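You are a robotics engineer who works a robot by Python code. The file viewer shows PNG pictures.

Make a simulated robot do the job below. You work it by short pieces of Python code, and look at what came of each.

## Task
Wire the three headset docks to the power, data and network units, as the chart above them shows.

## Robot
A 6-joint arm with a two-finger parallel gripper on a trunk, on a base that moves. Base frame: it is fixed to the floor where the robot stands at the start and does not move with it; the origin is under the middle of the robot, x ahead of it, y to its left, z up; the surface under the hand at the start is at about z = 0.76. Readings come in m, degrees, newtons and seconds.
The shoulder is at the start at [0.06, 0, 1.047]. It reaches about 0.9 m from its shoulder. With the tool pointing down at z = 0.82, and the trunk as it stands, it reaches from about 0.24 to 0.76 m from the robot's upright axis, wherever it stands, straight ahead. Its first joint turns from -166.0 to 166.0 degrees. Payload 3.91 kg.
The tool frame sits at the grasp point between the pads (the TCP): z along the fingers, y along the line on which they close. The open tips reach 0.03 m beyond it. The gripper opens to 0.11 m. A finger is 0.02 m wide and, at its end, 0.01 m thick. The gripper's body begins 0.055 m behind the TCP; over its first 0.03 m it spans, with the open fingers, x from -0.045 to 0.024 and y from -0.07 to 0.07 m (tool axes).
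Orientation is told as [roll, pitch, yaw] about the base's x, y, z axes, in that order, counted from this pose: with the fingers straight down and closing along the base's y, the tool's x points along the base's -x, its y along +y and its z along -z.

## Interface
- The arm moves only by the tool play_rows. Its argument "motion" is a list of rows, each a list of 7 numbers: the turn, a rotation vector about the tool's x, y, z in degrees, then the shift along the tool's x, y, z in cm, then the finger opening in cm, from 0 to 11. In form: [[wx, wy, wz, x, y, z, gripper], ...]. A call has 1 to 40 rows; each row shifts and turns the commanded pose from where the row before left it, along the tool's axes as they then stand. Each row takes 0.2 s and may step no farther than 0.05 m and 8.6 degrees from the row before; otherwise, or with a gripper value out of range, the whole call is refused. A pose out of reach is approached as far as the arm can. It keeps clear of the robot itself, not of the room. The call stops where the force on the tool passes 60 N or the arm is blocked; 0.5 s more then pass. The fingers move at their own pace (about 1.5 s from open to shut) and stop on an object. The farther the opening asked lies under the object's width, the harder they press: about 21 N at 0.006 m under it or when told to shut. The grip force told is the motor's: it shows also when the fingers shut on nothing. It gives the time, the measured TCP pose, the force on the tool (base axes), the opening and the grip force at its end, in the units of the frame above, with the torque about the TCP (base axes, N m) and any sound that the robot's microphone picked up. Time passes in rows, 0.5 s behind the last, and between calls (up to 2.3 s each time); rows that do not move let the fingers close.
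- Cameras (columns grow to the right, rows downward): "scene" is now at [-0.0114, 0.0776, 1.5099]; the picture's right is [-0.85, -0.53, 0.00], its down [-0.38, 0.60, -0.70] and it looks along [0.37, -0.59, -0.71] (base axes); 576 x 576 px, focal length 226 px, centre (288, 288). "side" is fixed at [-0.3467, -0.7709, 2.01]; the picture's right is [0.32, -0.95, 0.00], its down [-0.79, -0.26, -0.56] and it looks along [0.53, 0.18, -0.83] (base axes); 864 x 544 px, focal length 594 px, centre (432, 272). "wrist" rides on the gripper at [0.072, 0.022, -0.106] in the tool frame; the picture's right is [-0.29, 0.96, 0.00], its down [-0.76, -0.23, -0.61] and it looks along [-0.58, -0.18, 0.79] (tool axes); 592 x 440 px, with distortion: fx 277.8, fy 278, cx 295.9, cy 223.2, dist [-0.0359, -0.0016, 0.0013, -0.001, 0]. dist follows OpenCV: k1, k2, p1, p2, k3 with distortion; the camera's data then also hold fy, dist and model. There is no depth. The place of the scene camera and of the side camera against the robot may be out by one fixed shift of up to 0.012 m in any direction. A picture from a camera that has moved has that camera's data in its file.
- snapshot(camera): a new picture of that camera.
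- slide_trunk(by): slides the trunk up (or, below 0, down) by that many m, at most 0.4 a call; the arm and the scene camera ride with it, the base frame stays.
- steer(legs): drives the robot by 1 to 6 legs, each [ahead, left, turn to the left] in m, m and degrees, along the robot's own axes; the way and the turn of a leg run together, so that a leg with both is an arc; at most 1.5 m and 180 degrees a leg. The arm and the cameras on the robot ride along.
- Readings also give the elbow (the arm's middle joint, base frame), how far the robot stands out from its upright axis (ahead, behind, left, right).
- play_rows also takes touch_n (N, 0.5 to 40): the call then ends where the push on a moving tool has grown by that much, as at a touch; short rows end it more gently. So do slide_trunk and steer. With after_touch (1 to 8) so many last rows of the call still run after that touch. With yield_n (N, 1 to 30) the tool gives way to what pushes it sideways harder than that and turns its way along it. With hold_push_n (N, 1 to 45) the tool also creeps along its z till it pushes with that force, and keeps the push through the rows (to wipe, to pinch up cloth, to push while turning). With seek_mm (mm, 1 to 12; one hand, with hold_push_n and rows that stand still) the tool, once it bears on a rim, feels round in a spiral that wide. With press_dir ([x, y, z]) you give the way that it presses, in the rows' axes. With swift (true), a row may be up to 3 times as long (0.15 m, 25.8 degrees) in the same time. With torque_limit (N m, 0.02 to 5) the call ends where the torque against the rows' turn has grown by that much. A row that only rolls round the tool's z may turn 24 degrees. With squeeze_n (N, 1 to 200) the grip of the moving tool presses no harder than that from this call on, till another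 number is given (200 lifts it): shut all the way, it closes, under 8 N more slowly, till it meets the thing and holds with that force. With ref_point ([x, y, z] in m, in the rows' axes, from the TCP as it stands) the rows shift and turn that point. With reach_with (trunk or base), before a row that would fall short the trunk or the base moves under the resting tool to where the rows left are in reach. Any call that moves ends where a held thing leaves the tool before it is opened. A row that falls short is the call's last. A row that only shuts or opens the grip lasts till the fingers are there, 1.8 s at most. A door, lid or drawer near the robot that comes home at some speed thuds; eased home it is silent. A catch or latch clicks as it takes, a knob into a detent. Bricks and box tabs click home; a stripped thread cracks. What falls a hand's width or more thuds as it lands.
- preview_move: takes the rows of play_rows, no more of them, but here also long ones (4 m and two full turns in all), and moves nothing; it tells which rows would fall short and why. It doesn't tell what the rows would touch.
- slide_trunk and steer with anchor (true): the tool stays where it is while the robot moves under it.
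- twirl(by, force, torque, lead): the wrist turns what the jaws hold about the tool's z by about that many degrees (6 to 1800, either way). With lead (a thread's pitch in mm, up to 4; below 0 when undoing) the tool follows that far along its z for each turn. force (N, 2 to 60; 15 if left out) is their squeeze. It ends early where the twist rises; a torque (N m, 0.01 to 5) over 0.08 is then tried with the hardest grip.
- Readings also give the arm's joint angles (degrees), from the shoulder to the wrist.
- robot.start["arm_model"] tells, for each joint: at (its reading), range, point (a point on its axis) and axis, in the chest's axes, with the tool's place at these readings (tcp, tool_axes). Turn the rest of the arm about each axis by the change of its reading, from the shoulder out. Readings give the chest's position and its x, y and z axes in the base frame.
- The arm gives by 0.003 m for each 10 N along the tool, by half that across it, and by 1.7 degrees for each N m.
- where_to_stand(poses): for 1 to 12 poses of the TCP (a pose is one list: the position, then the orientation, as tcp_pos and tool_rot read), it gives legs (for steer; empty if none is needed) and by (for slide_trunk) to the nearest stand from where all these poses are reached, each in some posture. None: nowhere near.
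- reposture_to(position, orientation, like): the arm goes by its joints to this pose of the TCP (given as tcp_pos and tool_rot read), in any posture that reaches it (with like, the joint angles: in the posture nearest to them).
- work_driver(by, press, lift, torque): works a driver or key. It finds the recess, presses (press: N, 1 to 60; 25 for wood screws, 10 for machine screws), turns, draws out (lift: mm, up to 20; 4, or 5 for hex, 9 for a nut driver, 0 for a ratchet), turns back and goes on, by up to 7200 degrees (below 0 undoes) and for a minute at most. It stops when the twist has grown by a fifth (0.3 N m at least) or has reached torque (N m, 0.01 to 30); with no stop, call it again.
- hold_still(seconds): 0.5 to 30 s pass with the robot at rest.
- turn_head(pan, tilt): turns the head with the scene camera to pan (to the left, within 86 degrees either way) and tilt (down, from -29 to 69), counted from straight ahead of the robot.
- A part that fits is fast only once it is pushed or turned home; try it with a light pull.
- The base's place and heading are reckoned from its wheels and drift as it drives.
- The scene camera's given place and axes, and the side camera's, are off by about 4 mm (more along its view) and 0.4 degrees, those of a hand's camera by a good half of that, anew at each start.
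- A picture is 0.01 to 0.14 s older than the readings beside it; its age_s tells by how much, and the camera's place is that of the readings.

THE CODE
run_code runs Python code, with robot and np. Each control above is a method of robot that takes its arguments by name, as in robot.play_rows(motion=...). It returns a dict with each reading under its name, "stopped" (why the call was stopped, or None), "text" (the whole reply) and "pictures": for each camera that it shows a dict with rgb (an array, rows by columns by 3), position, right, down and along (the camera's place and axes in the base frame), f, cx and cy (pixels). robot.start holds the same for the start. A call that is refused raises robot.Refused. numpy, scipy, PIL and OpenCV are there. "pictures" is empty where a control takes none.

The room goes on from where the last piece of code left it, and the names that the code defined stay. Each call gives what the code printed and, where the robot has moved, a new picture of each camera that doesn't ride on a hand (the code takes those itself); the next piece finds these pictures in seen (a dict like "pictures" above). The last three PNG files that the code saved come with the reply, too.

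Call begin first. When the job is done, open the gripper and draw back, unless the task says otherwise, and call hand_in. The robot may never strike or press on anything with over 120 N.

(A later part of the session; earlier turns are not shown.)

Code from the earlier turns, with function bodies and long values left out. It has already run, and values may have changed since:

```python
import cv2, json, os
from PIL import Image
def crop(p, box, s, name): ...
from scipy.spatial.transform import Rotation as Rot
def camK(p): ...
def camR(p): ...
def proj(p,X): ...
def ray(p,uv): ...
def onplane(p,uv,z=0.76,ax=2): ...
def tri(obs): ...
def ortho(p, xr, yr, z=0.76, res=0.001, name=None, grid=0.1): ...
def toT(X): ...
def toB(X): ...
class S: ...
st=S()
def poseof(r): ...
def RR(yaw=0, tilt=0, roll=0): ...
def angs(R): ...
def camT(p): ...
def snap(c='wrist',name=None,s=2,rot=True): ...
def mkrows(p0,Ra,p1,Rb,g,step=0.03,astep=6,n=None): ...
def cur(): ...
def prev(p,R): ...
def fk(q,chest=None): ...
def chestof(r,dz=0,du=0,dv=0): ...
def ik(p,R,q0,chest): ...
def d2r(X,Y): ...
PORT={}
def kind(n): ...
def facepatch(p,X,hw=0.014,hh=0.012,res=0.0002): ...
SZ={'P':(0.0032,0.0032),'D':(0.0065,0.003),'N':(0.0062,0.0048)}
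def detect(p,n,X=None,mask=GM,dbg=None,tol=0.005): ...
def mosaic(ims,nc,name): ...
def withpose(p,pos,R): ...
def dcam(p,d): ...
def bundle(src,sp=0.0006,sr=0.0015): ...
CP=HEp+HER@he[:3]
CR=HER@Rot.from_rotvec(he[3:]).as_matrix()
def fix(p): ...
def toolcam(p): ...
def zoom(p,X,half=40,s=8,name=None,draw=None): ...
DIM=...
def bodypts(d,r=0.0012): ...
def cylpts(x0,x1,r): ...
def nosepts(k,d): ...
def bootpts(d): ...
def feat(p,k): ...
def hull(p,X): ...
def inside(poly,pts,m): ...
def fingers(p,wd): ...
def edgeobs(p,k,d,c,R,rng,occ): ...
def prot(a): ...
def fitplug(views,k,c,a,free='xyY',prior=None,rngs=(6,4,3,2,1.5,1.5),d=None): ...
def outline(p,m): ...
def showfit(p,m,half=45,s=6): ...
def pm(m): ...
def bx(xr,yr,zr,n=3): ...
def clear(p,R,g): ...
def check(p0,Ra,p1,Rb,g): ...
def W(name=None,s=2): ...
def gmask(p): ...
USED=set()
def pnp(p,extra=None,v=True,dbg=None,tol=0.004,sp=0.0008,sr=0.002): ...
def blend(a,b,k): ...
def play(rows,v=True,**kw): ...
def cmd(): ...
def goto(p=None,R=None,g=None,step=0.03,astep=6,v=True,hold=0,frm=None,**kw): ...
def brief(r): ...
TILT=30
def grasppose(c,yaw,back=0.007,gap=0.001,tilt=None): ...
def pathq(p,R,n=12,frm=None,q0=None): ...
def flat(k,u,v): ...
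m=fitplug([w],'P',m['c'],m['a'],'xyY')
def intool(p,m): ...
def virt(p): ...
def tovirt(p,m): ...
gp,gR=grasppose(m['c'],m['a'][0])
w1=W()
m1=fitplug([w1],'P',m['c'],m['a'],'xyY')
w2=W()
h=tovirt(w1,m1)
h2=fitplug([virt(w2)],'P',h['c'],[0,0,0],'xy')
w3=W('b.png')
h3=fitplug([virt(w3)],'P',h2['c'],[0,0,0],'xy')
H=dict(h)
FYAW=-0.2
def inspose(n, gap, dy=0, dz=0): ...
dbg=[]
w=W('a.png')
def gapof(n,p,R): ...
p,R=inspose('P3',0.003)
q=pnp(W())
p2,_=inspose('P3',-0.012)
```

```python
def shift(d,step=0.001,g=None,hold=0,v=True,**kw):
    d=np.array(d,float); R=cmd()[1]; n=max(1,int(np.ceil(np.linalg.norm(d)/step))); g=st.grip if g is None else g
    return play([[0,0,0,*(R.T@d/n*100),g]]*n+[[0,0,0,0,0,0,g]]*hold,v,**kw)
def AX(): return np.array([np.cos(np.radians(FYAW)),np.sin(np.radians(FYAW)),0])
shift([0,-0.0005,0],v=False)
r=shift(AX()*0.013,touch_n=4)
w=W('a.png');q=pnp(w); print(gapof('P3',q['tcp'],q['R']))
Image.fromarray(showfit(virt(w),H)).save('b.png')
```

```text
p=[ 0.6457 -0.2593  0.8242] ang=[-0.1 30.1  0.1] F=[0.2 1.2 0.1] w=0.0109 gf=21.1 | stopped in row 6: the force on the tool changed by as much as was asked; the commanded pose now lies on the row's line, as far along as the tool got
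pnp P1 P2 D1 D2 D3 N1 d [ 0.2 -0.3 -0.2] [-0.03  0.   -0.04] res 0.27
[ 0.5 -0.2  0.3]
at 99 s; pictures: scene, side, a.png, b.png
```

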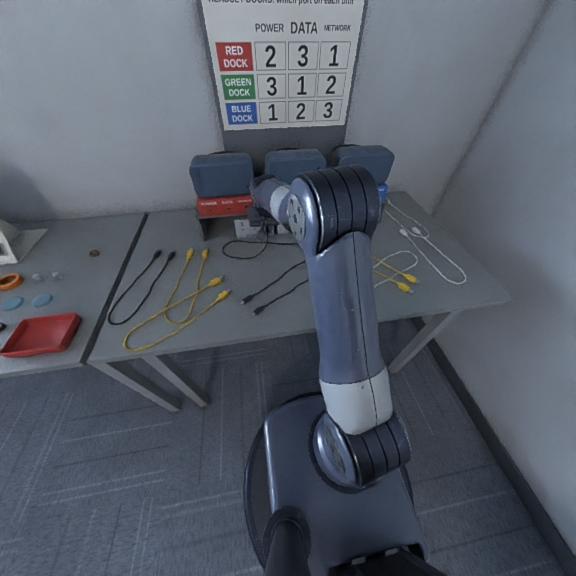

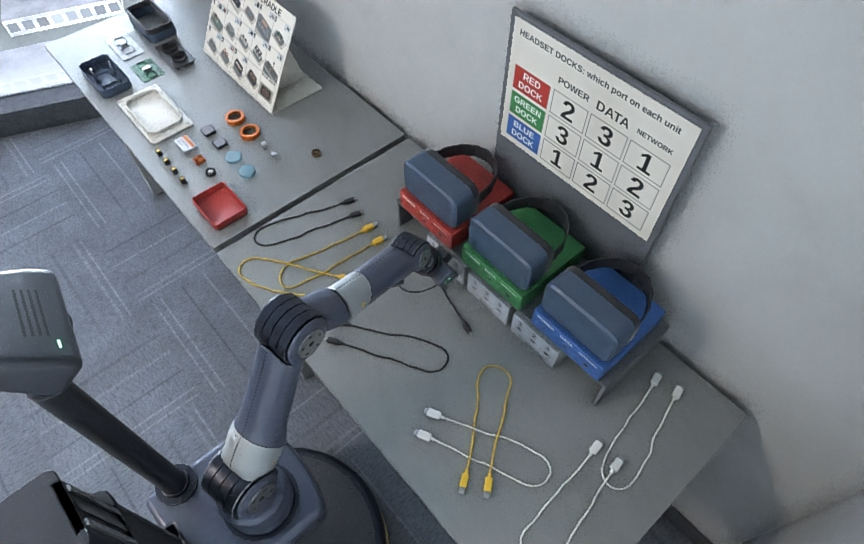

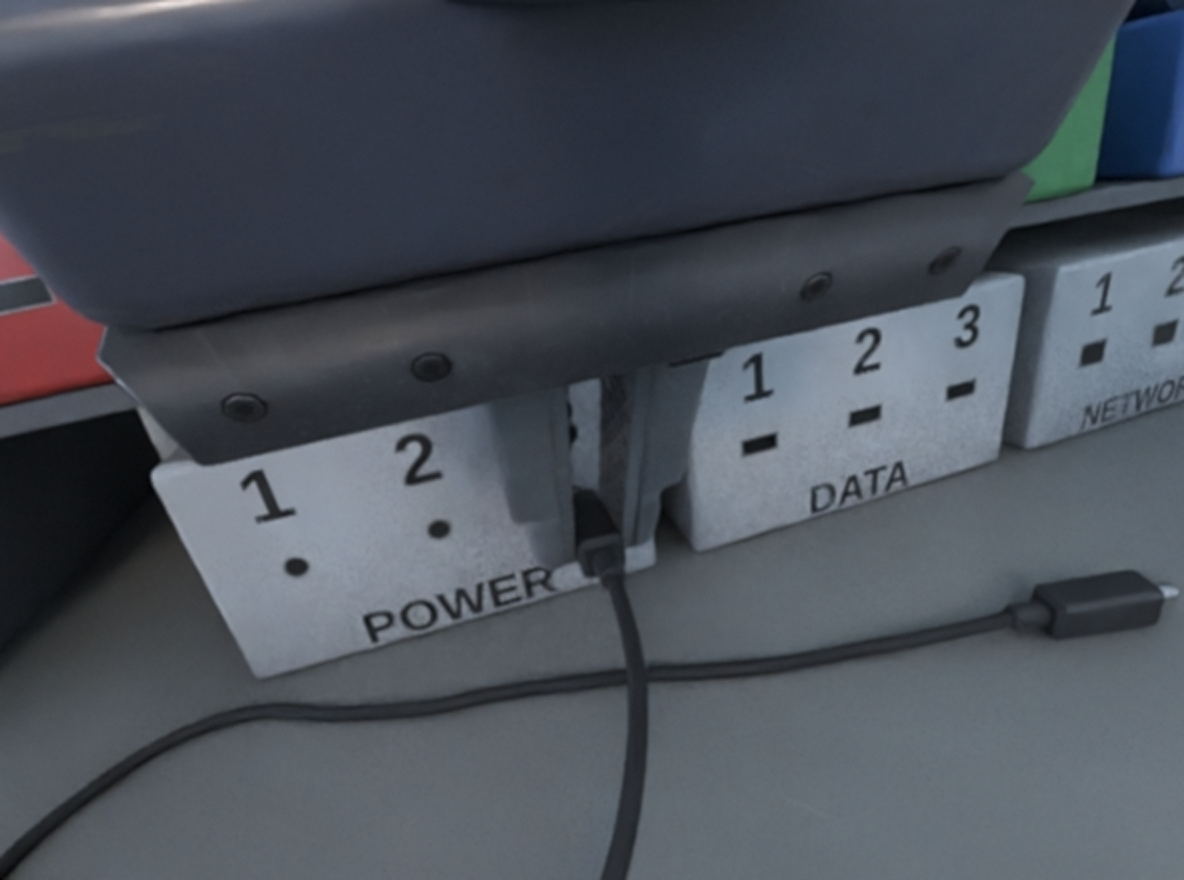

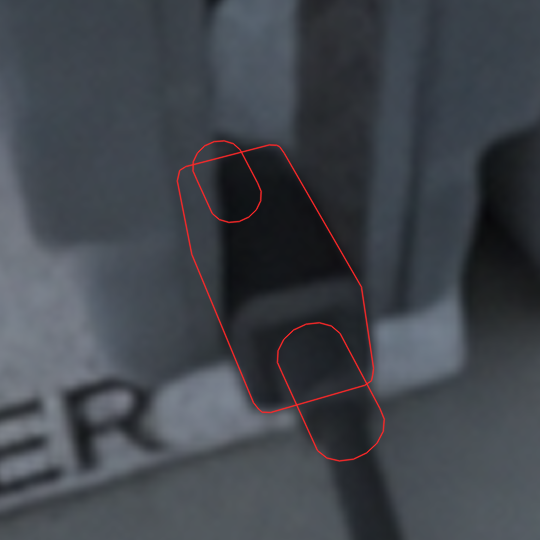

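```python
def seek(push=12,mm=3,n=5):
    d=cmd()[1].T@AX()
    return play([[0,0,0,0,0,0,0]]*n,hold_push_n=push,seek_mm=mm,press_dir=[float(x) for x in d])
r=seek()
w=W('a.png');q=pnp(w); print(gapof('P3',q['tcp'],q['R']))
Image.fromarray(showfit(virt(w),H)).save('b.png')
```

```text
p=[ 0.6569 -0.2585  0.8261] ang=[-0.6 25.8 -0.3] F=[-3.1  0.6  1.9] w=0.0109 gf=20.5 | mean force: [-5.29, 4.3, 0.79] | the tool went since the first touch: [0.0068, -0.0036, 0.0019] | heard: snap | stopped in row 5: it sank and bears again, or is held from two sides; the commanded pose is now the measured one
pnp P1 P2 D1 D2 D3 N1 d [ 0.5 -0.2 -0.6] [ 0.02 -0.   -0.03] res 0.21
[ 9.6 -0.2  0. ]
at 103 s; pictures: scene, side, a.png, b.png
```

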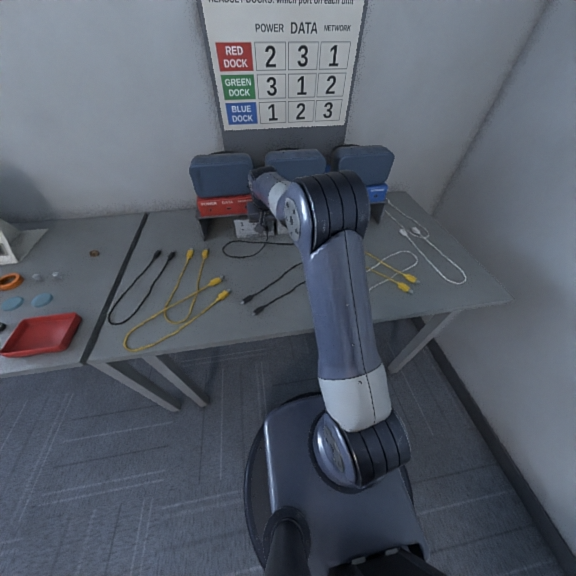

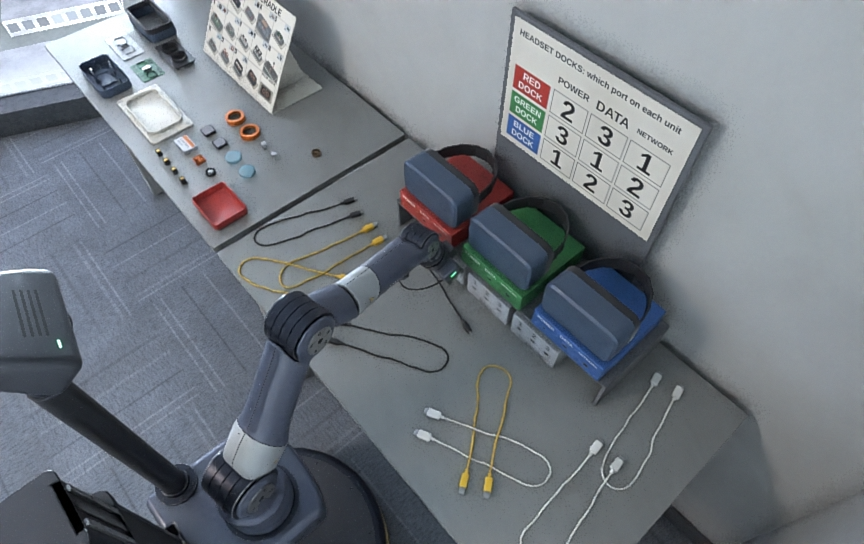

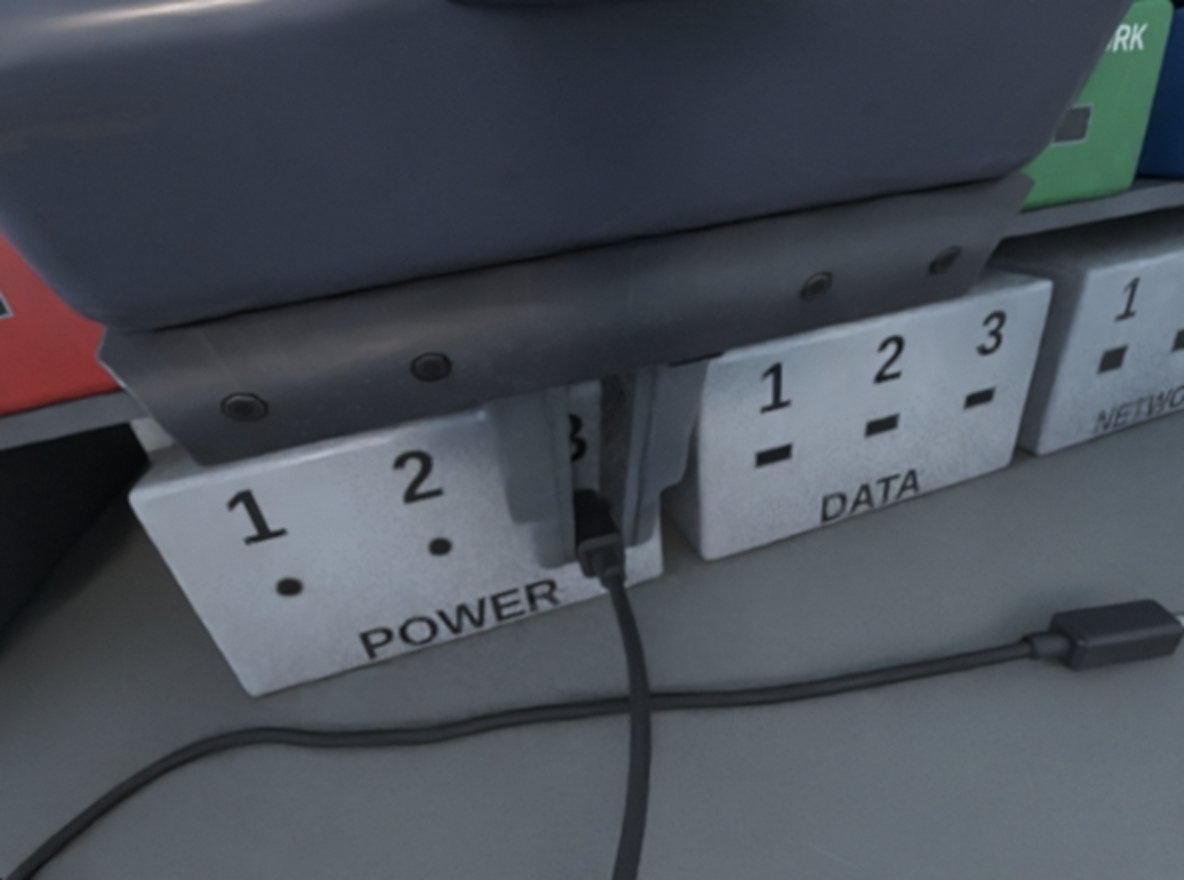

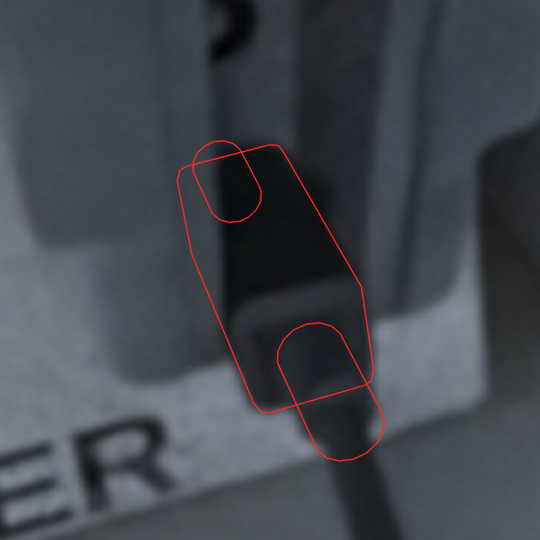

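```python
def tipT(): return RR(0,TILT).T@(H['c']+H['R']@[H['d']['L']/2+H['d']['l']/2,0,0])
p0,Ra=cmd(); Rb=RR(FYAW,30); t=tipT()
goto(p0+Ra@t-Rb@t,Rb,astep=1,hold=3)
r=shift(-AX()*0.004,step=0.0005,touch_n=2.5); st.r=robot.hold_still(seconds=0.8); print(brief(st.r))
w=W('a.png');q=pnp(w); print(gapof('P3',q['tcp'],q['R']))
```

```text
p=[ 0.6544 -0.2583  0.8249] ang=[-0.3 30.1 -0.2] F=[-2.3  2.2  3.3] w=0.0109 gf=21.3 | mean force: [-1.05, 2.48, 3.03]
p=[ 0.6545 -0.2582  0.8249] ang=[-0.4 30.1 -0.3] F=[2.6 0.6 0.7] w=0.0109 gf=21.3 | stopped in row 5: the force on the tool changed by as much as was asked; the commanded pose now lies on the row's line, as far along as the tool got
p=[ 0.6544 -0.2583  0.8248] ang=[-0.3 30.2 -0.2] F=[1.5 1.2 2.9] w=0.0109 gf=21.3 | mean force: [2.14, 0.2, 1.76]
pnp P1 P2 D1 D2 D3 N1 d [ 0.3 -0.  -0.5] [-0.02  0.    0.02] res 0.2
[ 9.7 -0.1  0.3]
at 107 s; pictures: scene, side, a.png
```

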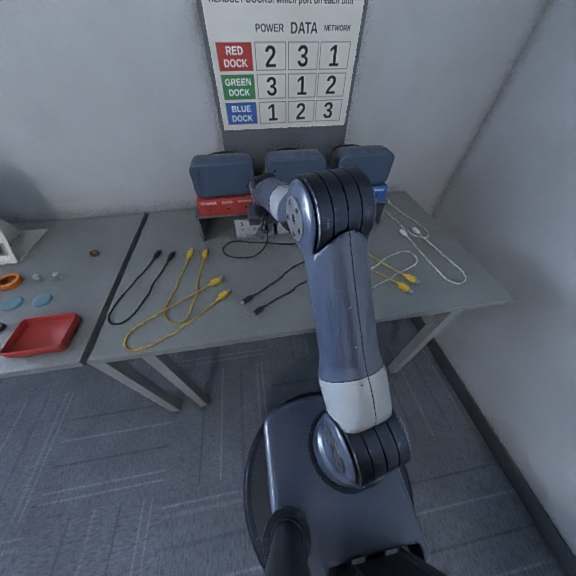

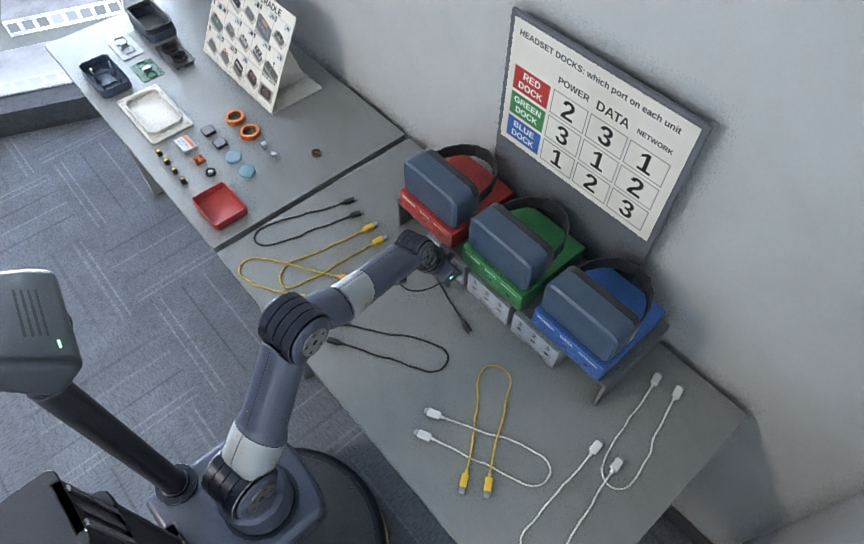

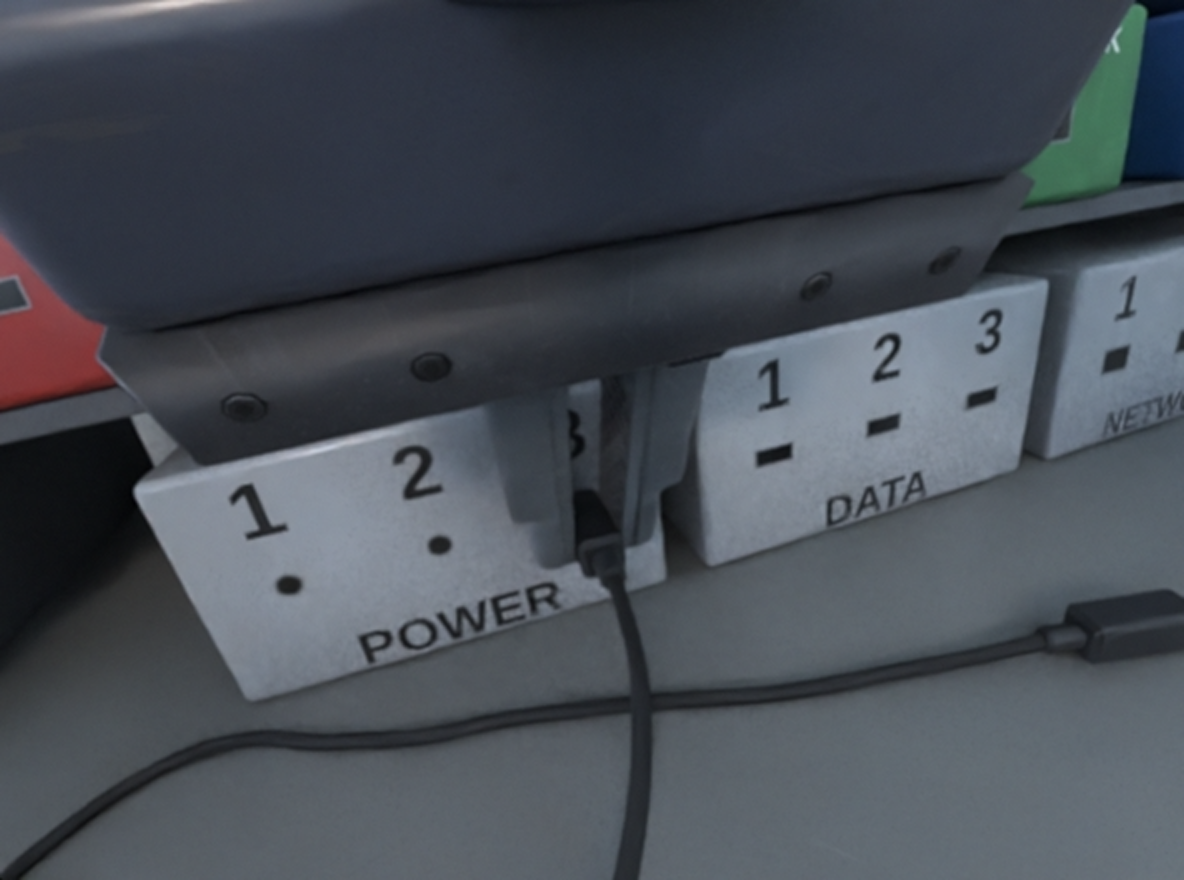

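```python
def release(k):
    g=DIM[k]['W']*100+1.0
    shift(AX()*0.0005,v=False)
    play([[0,0,0,0,0,0,g]]*2,v=False)
    shift([-0.012,0,0.035],step=0.006,touch_n=6)
release('P'); USED.add('P3')
goto([0.61,-0.25,0.85],RR(-35,30),g=11,hold=1); w=W('a.png'); q=pnp(w)
def seated(n):
    k=kind(n); return dict(k=k,d=DIM[k],c=PORT[n]-AX()*DIM[k]['L']/2,a=np.array([FYAW,0,0]),R=prot([FYAW,0,0]),rms=0,n=0)
m=fitplug([q],'P',seated('P3')['c'],[0,0,0],'xzP');pm(m);print(m['c']-seated('P3')['c'])
Image.fromarray(np.hstack([showfit(q,seated('P3')),zoom(q,m['c'],45,6)[0]])).save('b.png')
```

```text
p=[ 0.6435 -0.2587  0.8577] ang=[-0.2 30.  -0.1] F=[ 0.6  0.6 -0.1] w=0.0211 gf=0.0
p=[ 0.6113 -0.2504  0.8487] ang=[-35.1  30.    0.2] F=[-0.5  1.   0.2] w=0.1101 gf=0.2
pnp P1 D1 D2 D3 d [-0.8 -0.5  0.3] [-0.04  0.    0.  ] res 0.05
P c [ 0.6677 -0.2592  0.7972] a [0.  0.6 0. ] dim [28. 11. 11.] rms 0.22 n 63
[ 0.0008  0.     -0.0001]
at 112 s; pictures: scene, side, a.png, b.png
```

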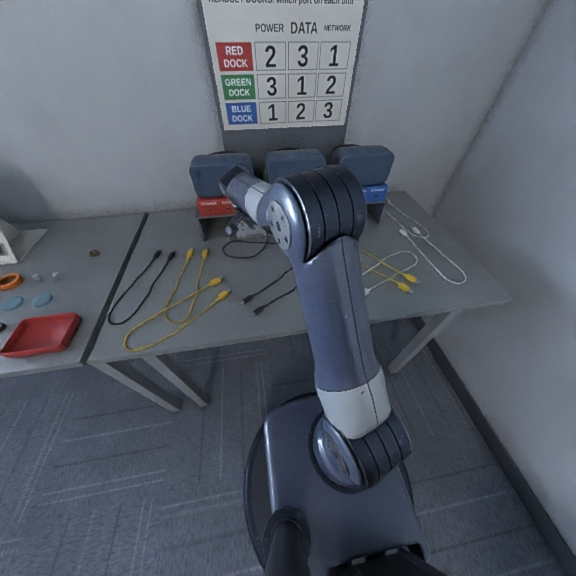

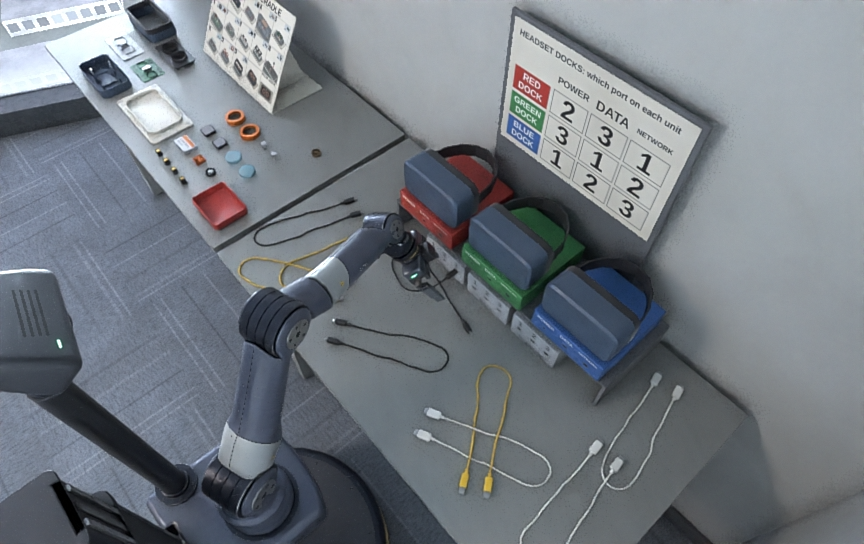

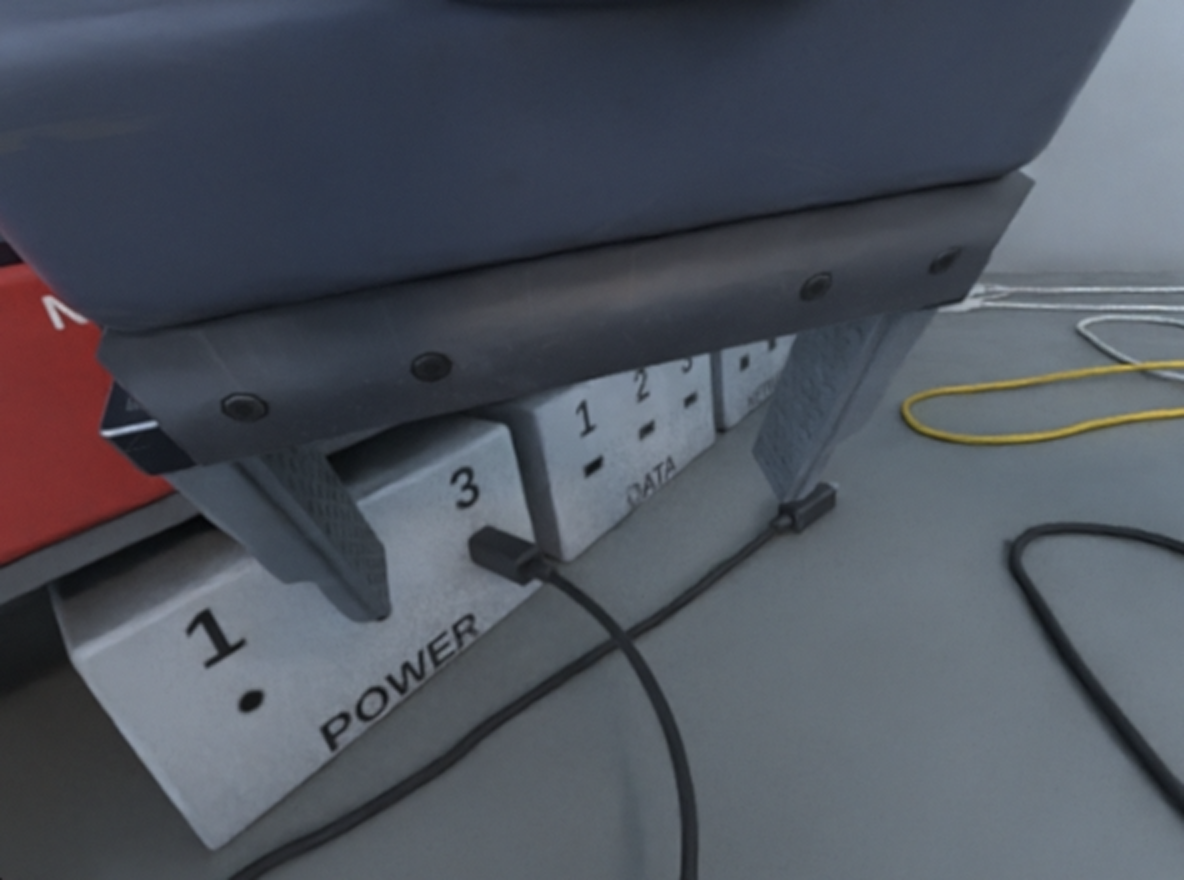

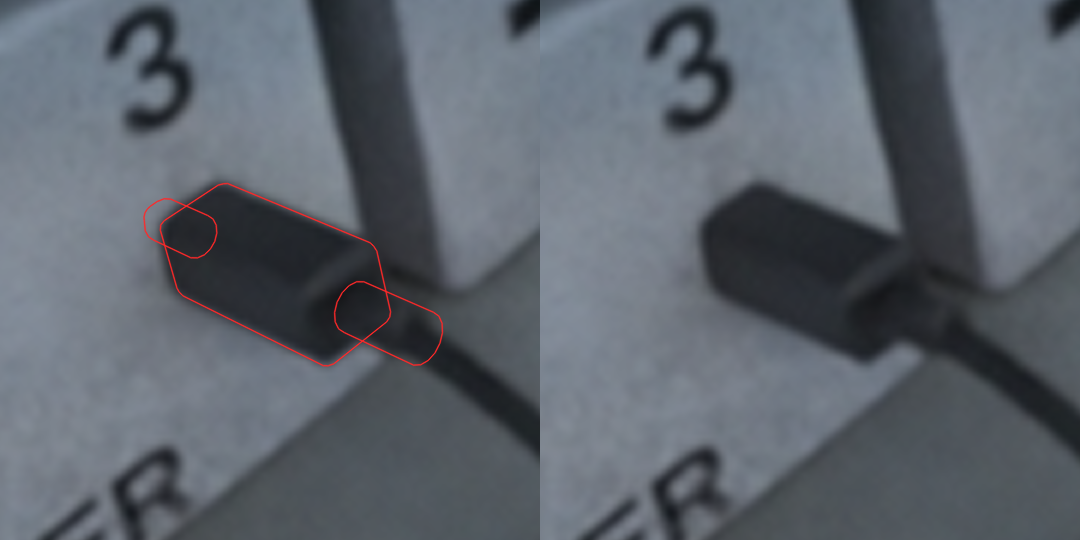

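```python
def coarse(p,k,c,yaw,dpx=30,dyaw=(-16,-8,0,8,16)):
    f=feat(p,k).astype(np.float32); d=DIM[k]; best=None; c0=proj(p,c)[0]; x0,y0=int(c0[0]),int(c0[1]); hs=42
    M=gmask(p)>0; f=f.copy(); f[M]=np.median(f[~M]); fp=cv2.copyMakeBorder(f,120,120,120,120,cv2.BORDER_REPLICATE)
    for dy in dyaw:
        R=prot([yaw+dy,0,0]); T=np.zeros((2*hs+1,2*hs+1),np.uint8)
        for X in(bodypts(d),bootpts(d)):
            h,uv=hull(p,c+X@R.T); cv2.fillPoly(T,[((uv[h]-[x0-hs,y0-hs])*16).round().astype(np.int32)],1,8,4)
        ring=cv2.dilate(T,np.ones((9,9),np.uint8))-T; K=(T/T.sum()-ring/ring.sum()).astype(np.float32)
        sub=fp[y0+120-hs-dpx:y0+121+hs+dpx,x0+120-hs-dpx:x0+121+hs+dpx]; s=cv2.matchTemplate(sub,K,cv2.TM_CCORR)
        j,i=np.unravel_index(s.argmax(),s.shape)
        if best is None or s[j,i]>best[0]: best=(s[j,i],onplane(p,c0+[i-dpx,j-dpx],c[2]),yaw+dy)
    return best[1],best[2]
def safe_to(p,R,g=None,zs=0.87,**kw):
    p0,Ra=cmd(); p=np.array(p,float); a0,a1=angs(Ra),angs(R)
    way=[]
    if p0[2]<zs-0.005 or p0[0]>0.58: way.append((np.array([min(p0[0],0.58),p0[1],max(p0[2],zs)]),Ra))
    s=way[-1][0] if way else p0; e=np.array([min(p[0],0.56),p[1],max(p[2],zs)])
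    n=int(abs(a1[0]-a0[0])//60)+1
    for i in range(1,n+1):
        t=i/n; x=s+(e-s)*t; x[0]=min(x[0],0.56); way.append((x,RR(*(a0+(a1-a0)*t))))
    way.append((p,R))
    q=None;fr=(p0,Ra)
    for x,Rx in way:
        Q=pathq(x,Rx,6,fr,q);q=Q[-1,:7];check(fr[0],fr[1],x,Rx,g or st.grip);fr=(x,Rx)
        if Q[:,7].max()>0.05 or Q[:,5].min()<6 or Q[:,5].max()>114 or np.abs(Q[:,6]).max()>171: raise Exception('path %s %s'%(x,Q.round(0)))
    for x,Rx in way: r=goto(x,Rx,g=g,v=False,**kw)
    return r
def look(k,c,yaw,name='a.png'):
    w=W(name); c,yaw=coarse(w,k,np.array(c,float),yaw); m=fitplug([w],k,c,[yaw,0,0],'xyY',rngs=(4,3,2,1.5,1.5)); pm(m); return w,m
def hover(k,u,v,yaw,up=0.035,g=7,gy=None):
    c=flat(k,u,v); gp,gR=grasppose(c,yaw if gy is None else gy,0.009); safe_to(gp+[0,0,up],gR,g=g); play([[0,0,0,0,0,0,g]],v=False)
    w,m=look(k,c,yaw); Image.fromarray(np.hstack([showfit(w,m),zoom(w,m['c'],45,6)[0]])).save('b.png'); return m
def grab(m,back=0.009,gap=0.001,extra=1.6,lift=0.035):
    global H
    k=m['k']; g=DIM[k]['W']*100+extra
    gp,gR=grasppose(m['c'],m['a'][0],back,gap)
    goto(gp+[0,0,0.02],gR,g=g,hold=2,v=False); goto(gp+[0,0,0.008],gR,v=False)
    r=goto(gp,gR,step=0.002,touch_n=3)
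    w1=W(); m1=fitplug([w1],k,m['c'],m['a'],'xyY',rngs=(4,3,2,1.5,1.5)); h=tovirt(w1,m1); pm(h)
    if r['stopped'] and cur()[0][2]>gp[2]+0.0015:
        Image.fromarray(showfit(w1,m1)).save('a.png'); raise Exception('touched early')
    play([[0,0,0,0,0,0,0]]*3); w2=W()
    zs=[w1['tcp'][2],w2['tcp'][2]]
    H=dict(h); H['c']=np.array([h['c'][0],0.0005,h['c'][2]]); H['a']=np.array([0,h['a'][1],0]); H['R']=prot(H['a'])
    goto(gp+[0,0,lift],gR,step=0.008,hold=1); w3=W('b.png')
    mosaic([showfit(w1,m1),showfit(virt(w2),H),showfit(virt(w3),H)],3,'a.png'); print('z',zs)
m=hover('P',0.386,-0.172,120)
```

```text
P c [ 0.3896 -0.1751  0.7655] a [124.3   0.    0. ] dim [28. 11. 11.] rms 0.68 n 81
at 120 s; pictures: scene, side, a.png, b.png
```

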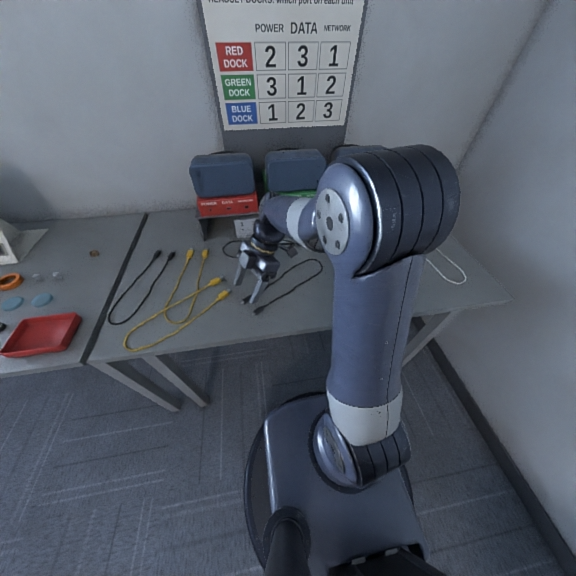

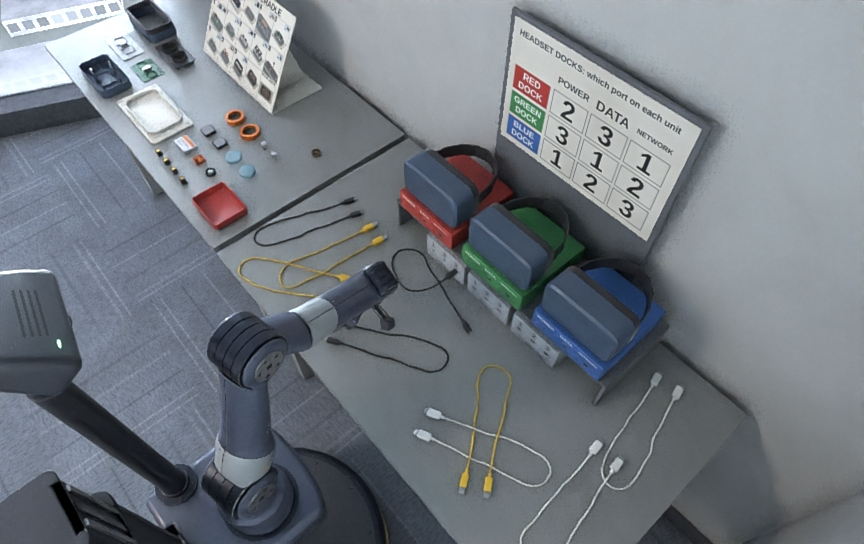

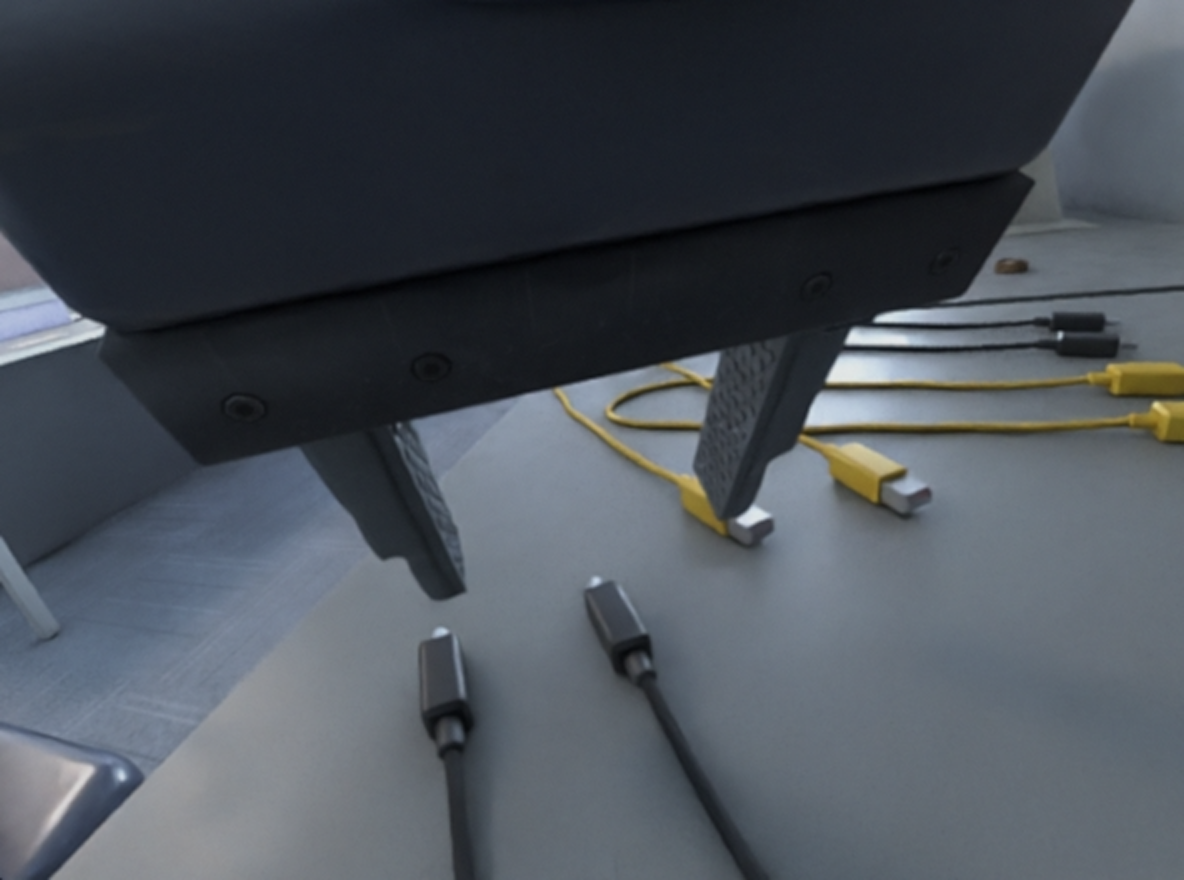

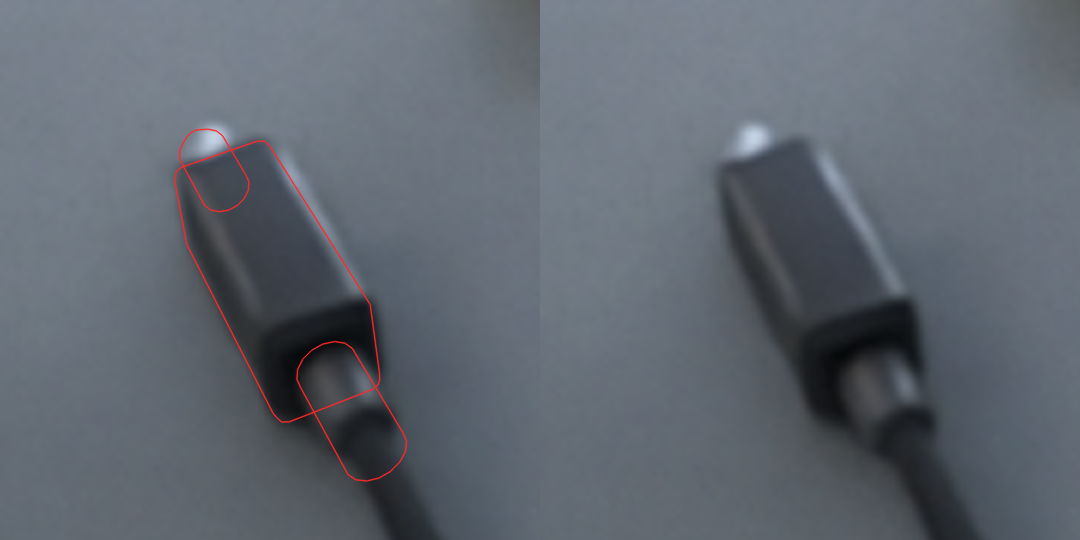

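```python
w=W(); Image.fromarray(zoom(w,d2r(820,490),65,8)[0]).save('c.png')
m['a'][0]=122.5
grab(m)
```

```text
p=[ 0.3982 -0.1881  0.7933] ang=[122.5  30.    0.2] F=[-0.9  0.9  0.4] w=0.0265 gf=0.1
P c [ 0.0166 -0.0004 -0.0273] a [ 2.8  0.1 -0.1] dim [28. 11. 11.] rms 0.43 n 75
p=[ 0.398  -0.1878  0.7931] ang=[122.5  30.    0.2] F=[-0.  -0.1 -0.1] w=0.0111 gf=21.1 | mean force: [-0.05, -0.01, -0.12]
p=[ 0.3961 -0.189   0.8277] ang=[122.4  30.    0.2] F=[-0.7 -0.  -0.4] w=0.0111 gf=21.0
z [np.float64(0.7928274991151938), np.float64(0.7926019922575069)]
at 125 s; pictures: scene, side, c.png, b.png, a.png
```

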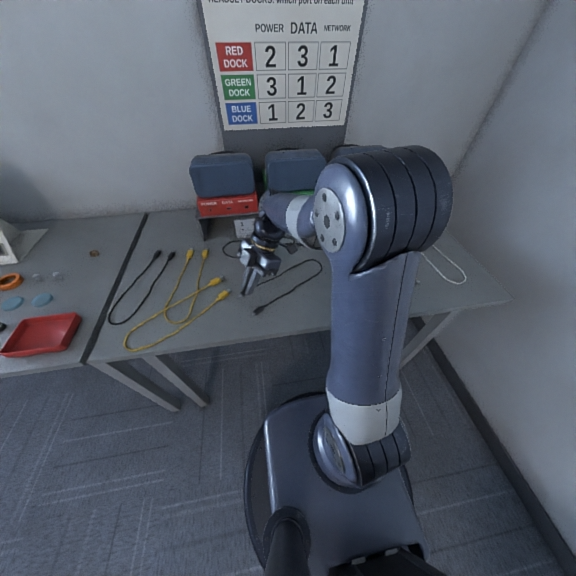

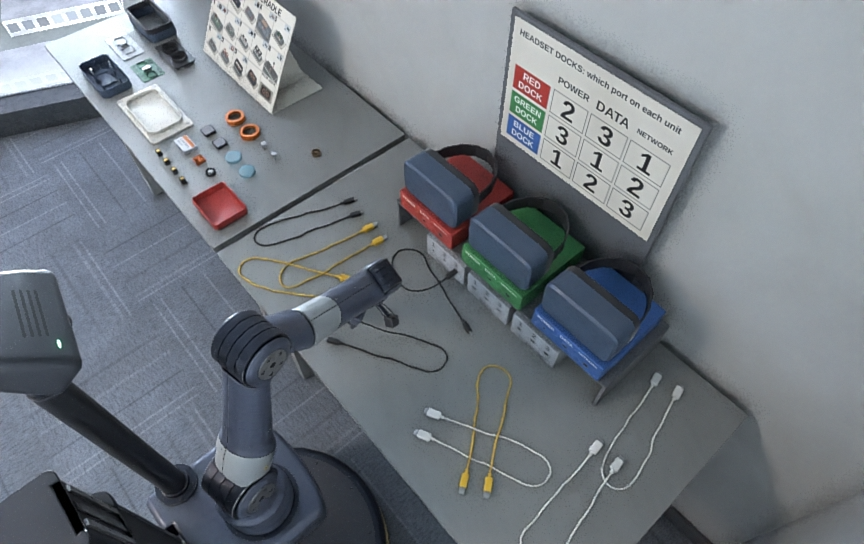

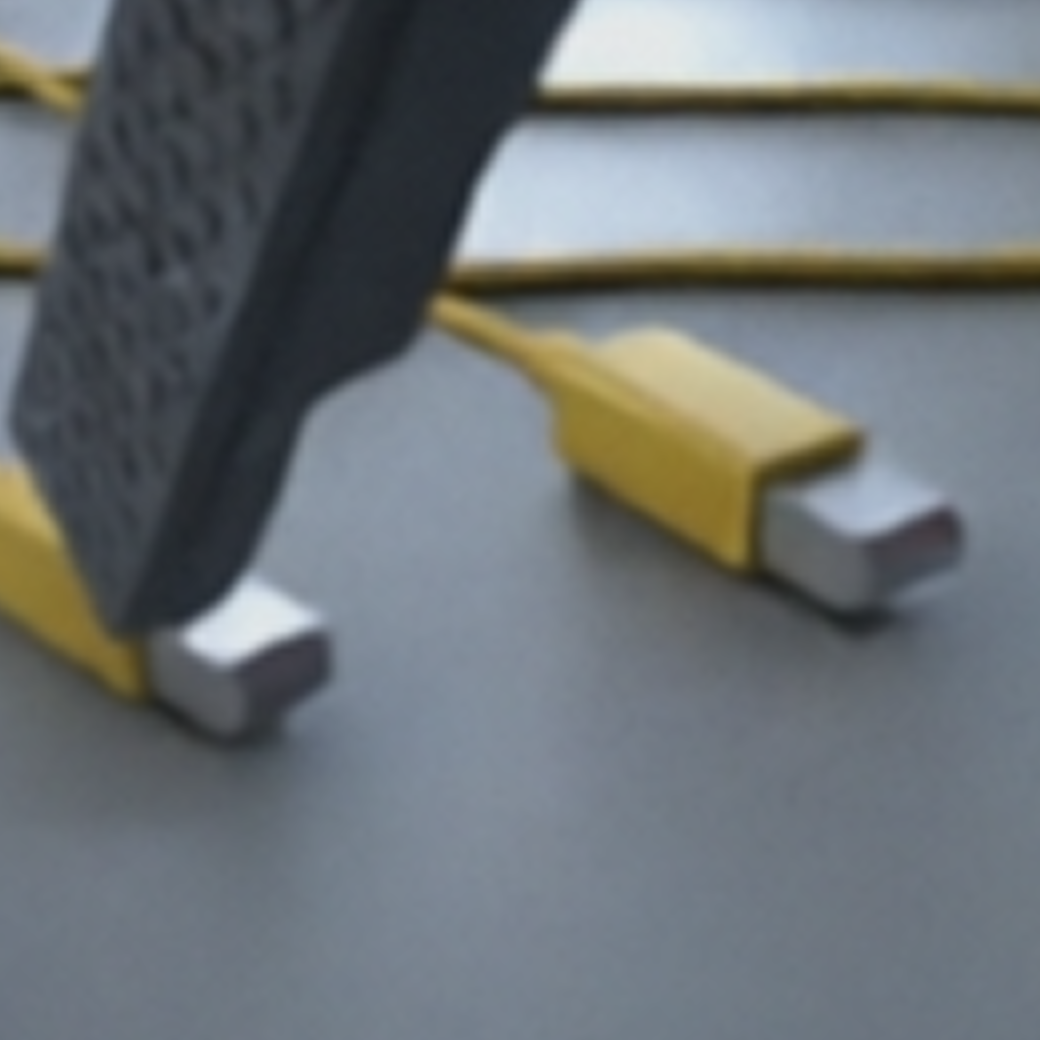

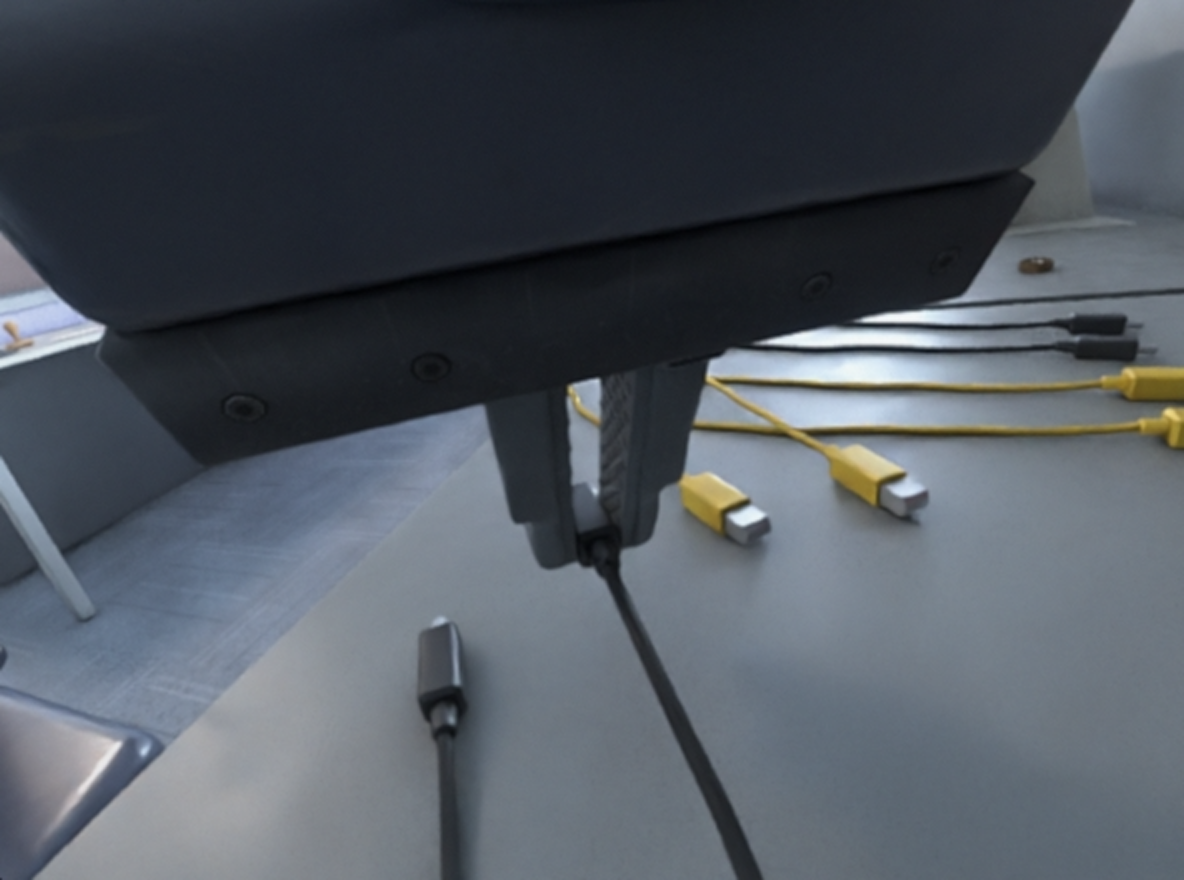

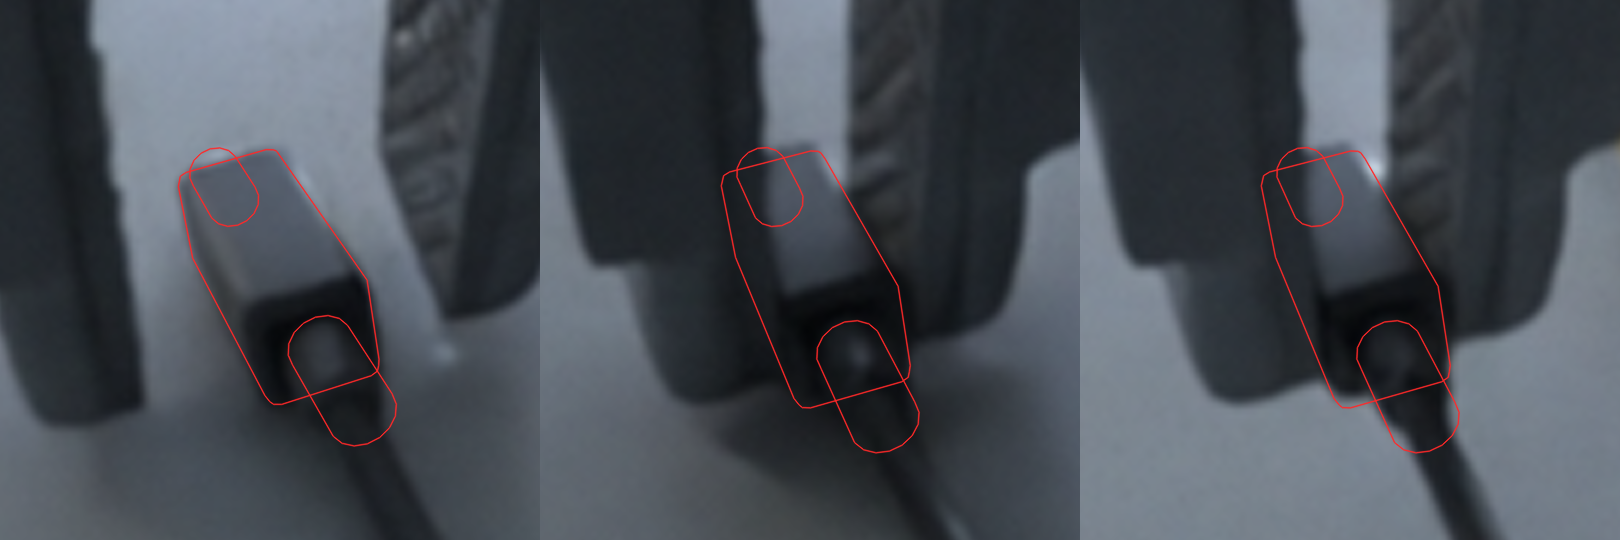

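```python
def moveplug(p,R,via=(),step=0.012,astep=4,tn=None):
    for x,Rx in list(via)+[(p,R)]:
        Q=pathq(x,Rx,6)
        if Q[:,7].max()>0.05 or Q[:,5].min()<6 or Q[:,5].max()>114 or np.abs(Q[:,6]).max()>171: raise Exception('path %s %s'%(x,Q.round(0)))
        r=goto(x,Rx,step=step,astep=astep,v=False,**({'touch_n':tn} if tn else {}))
        if r['stopped']: raise Exception('stopped on the way')
    return r
def refit(w,free='xz',prior={'x':1.5*3,'z':0.6*3}):
    h=fitplug([virt(w)],H['k'],H['c'],H['a'],free,prior=prior,rngs=(3,2,1.5,1.5)); print('inhand',((h['c']-H['c'])*1000).round(1),end=' '); pm(h); return h
def heldpolys(w):
    v=virt(w); out=[]
    for X in(bodypts(H['d']),nosepts(H['k'],H['d']),bootpts(H['d'])):
        hh,uv=hull(v,H['c']+X@H['R'].T); out.append(uv[hh])
    return out
def carry(n,via=(),tn=None):
    p,R=inspose(n,0.015,0.008)
    moveplug(p-[0.025,0,-0.012],R,via,tn=tn); goto(p,R,step=0.008,hold=2,touch_n=4)
    w=W('a.png'); q=pnp(w,heldpolys(w)); h=refit(w); hw,hh=SZ[kind(n)]
    rect=PORT[n]+np.array([[0,a*hw,b*hh] for a,b in((1,1),(1,-1),(-1,-1),(-1,1),(1,1))])
    Image.fromarray(np.hstack([showfit(virt(w),H),showfit(virt(w),h),zoom(q,PORT[n],45,6,draw=[rect])[0]])).save('b.png')
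    return q,h
q,h=carry('P1',via=[([0.47,-0.18,0.85],RR(70,30))])
```

```text
p=[ 0.6251 -0.1673  0.8239] ang=[-0.1 30.3  0.2] F=[ 0.8 -0.4  0.4] w=0.0111 gf=21.3 | mean force: [0.2, 0.01, -0.12]
pnp D1 D2 D3 gN d [-0.1  0.4 -0.2] [ 0.   -0.01 -0.06] res 0.09
inhand [ 1.7  0.  -0.4] P c [ 0.0183  0.0005 -0.0277] a [0.  0.1 0. ] dim [28. 11. 11.] rms 0.21 n 9
at 134 s; pictures: scene, side, a.png, b.png
```

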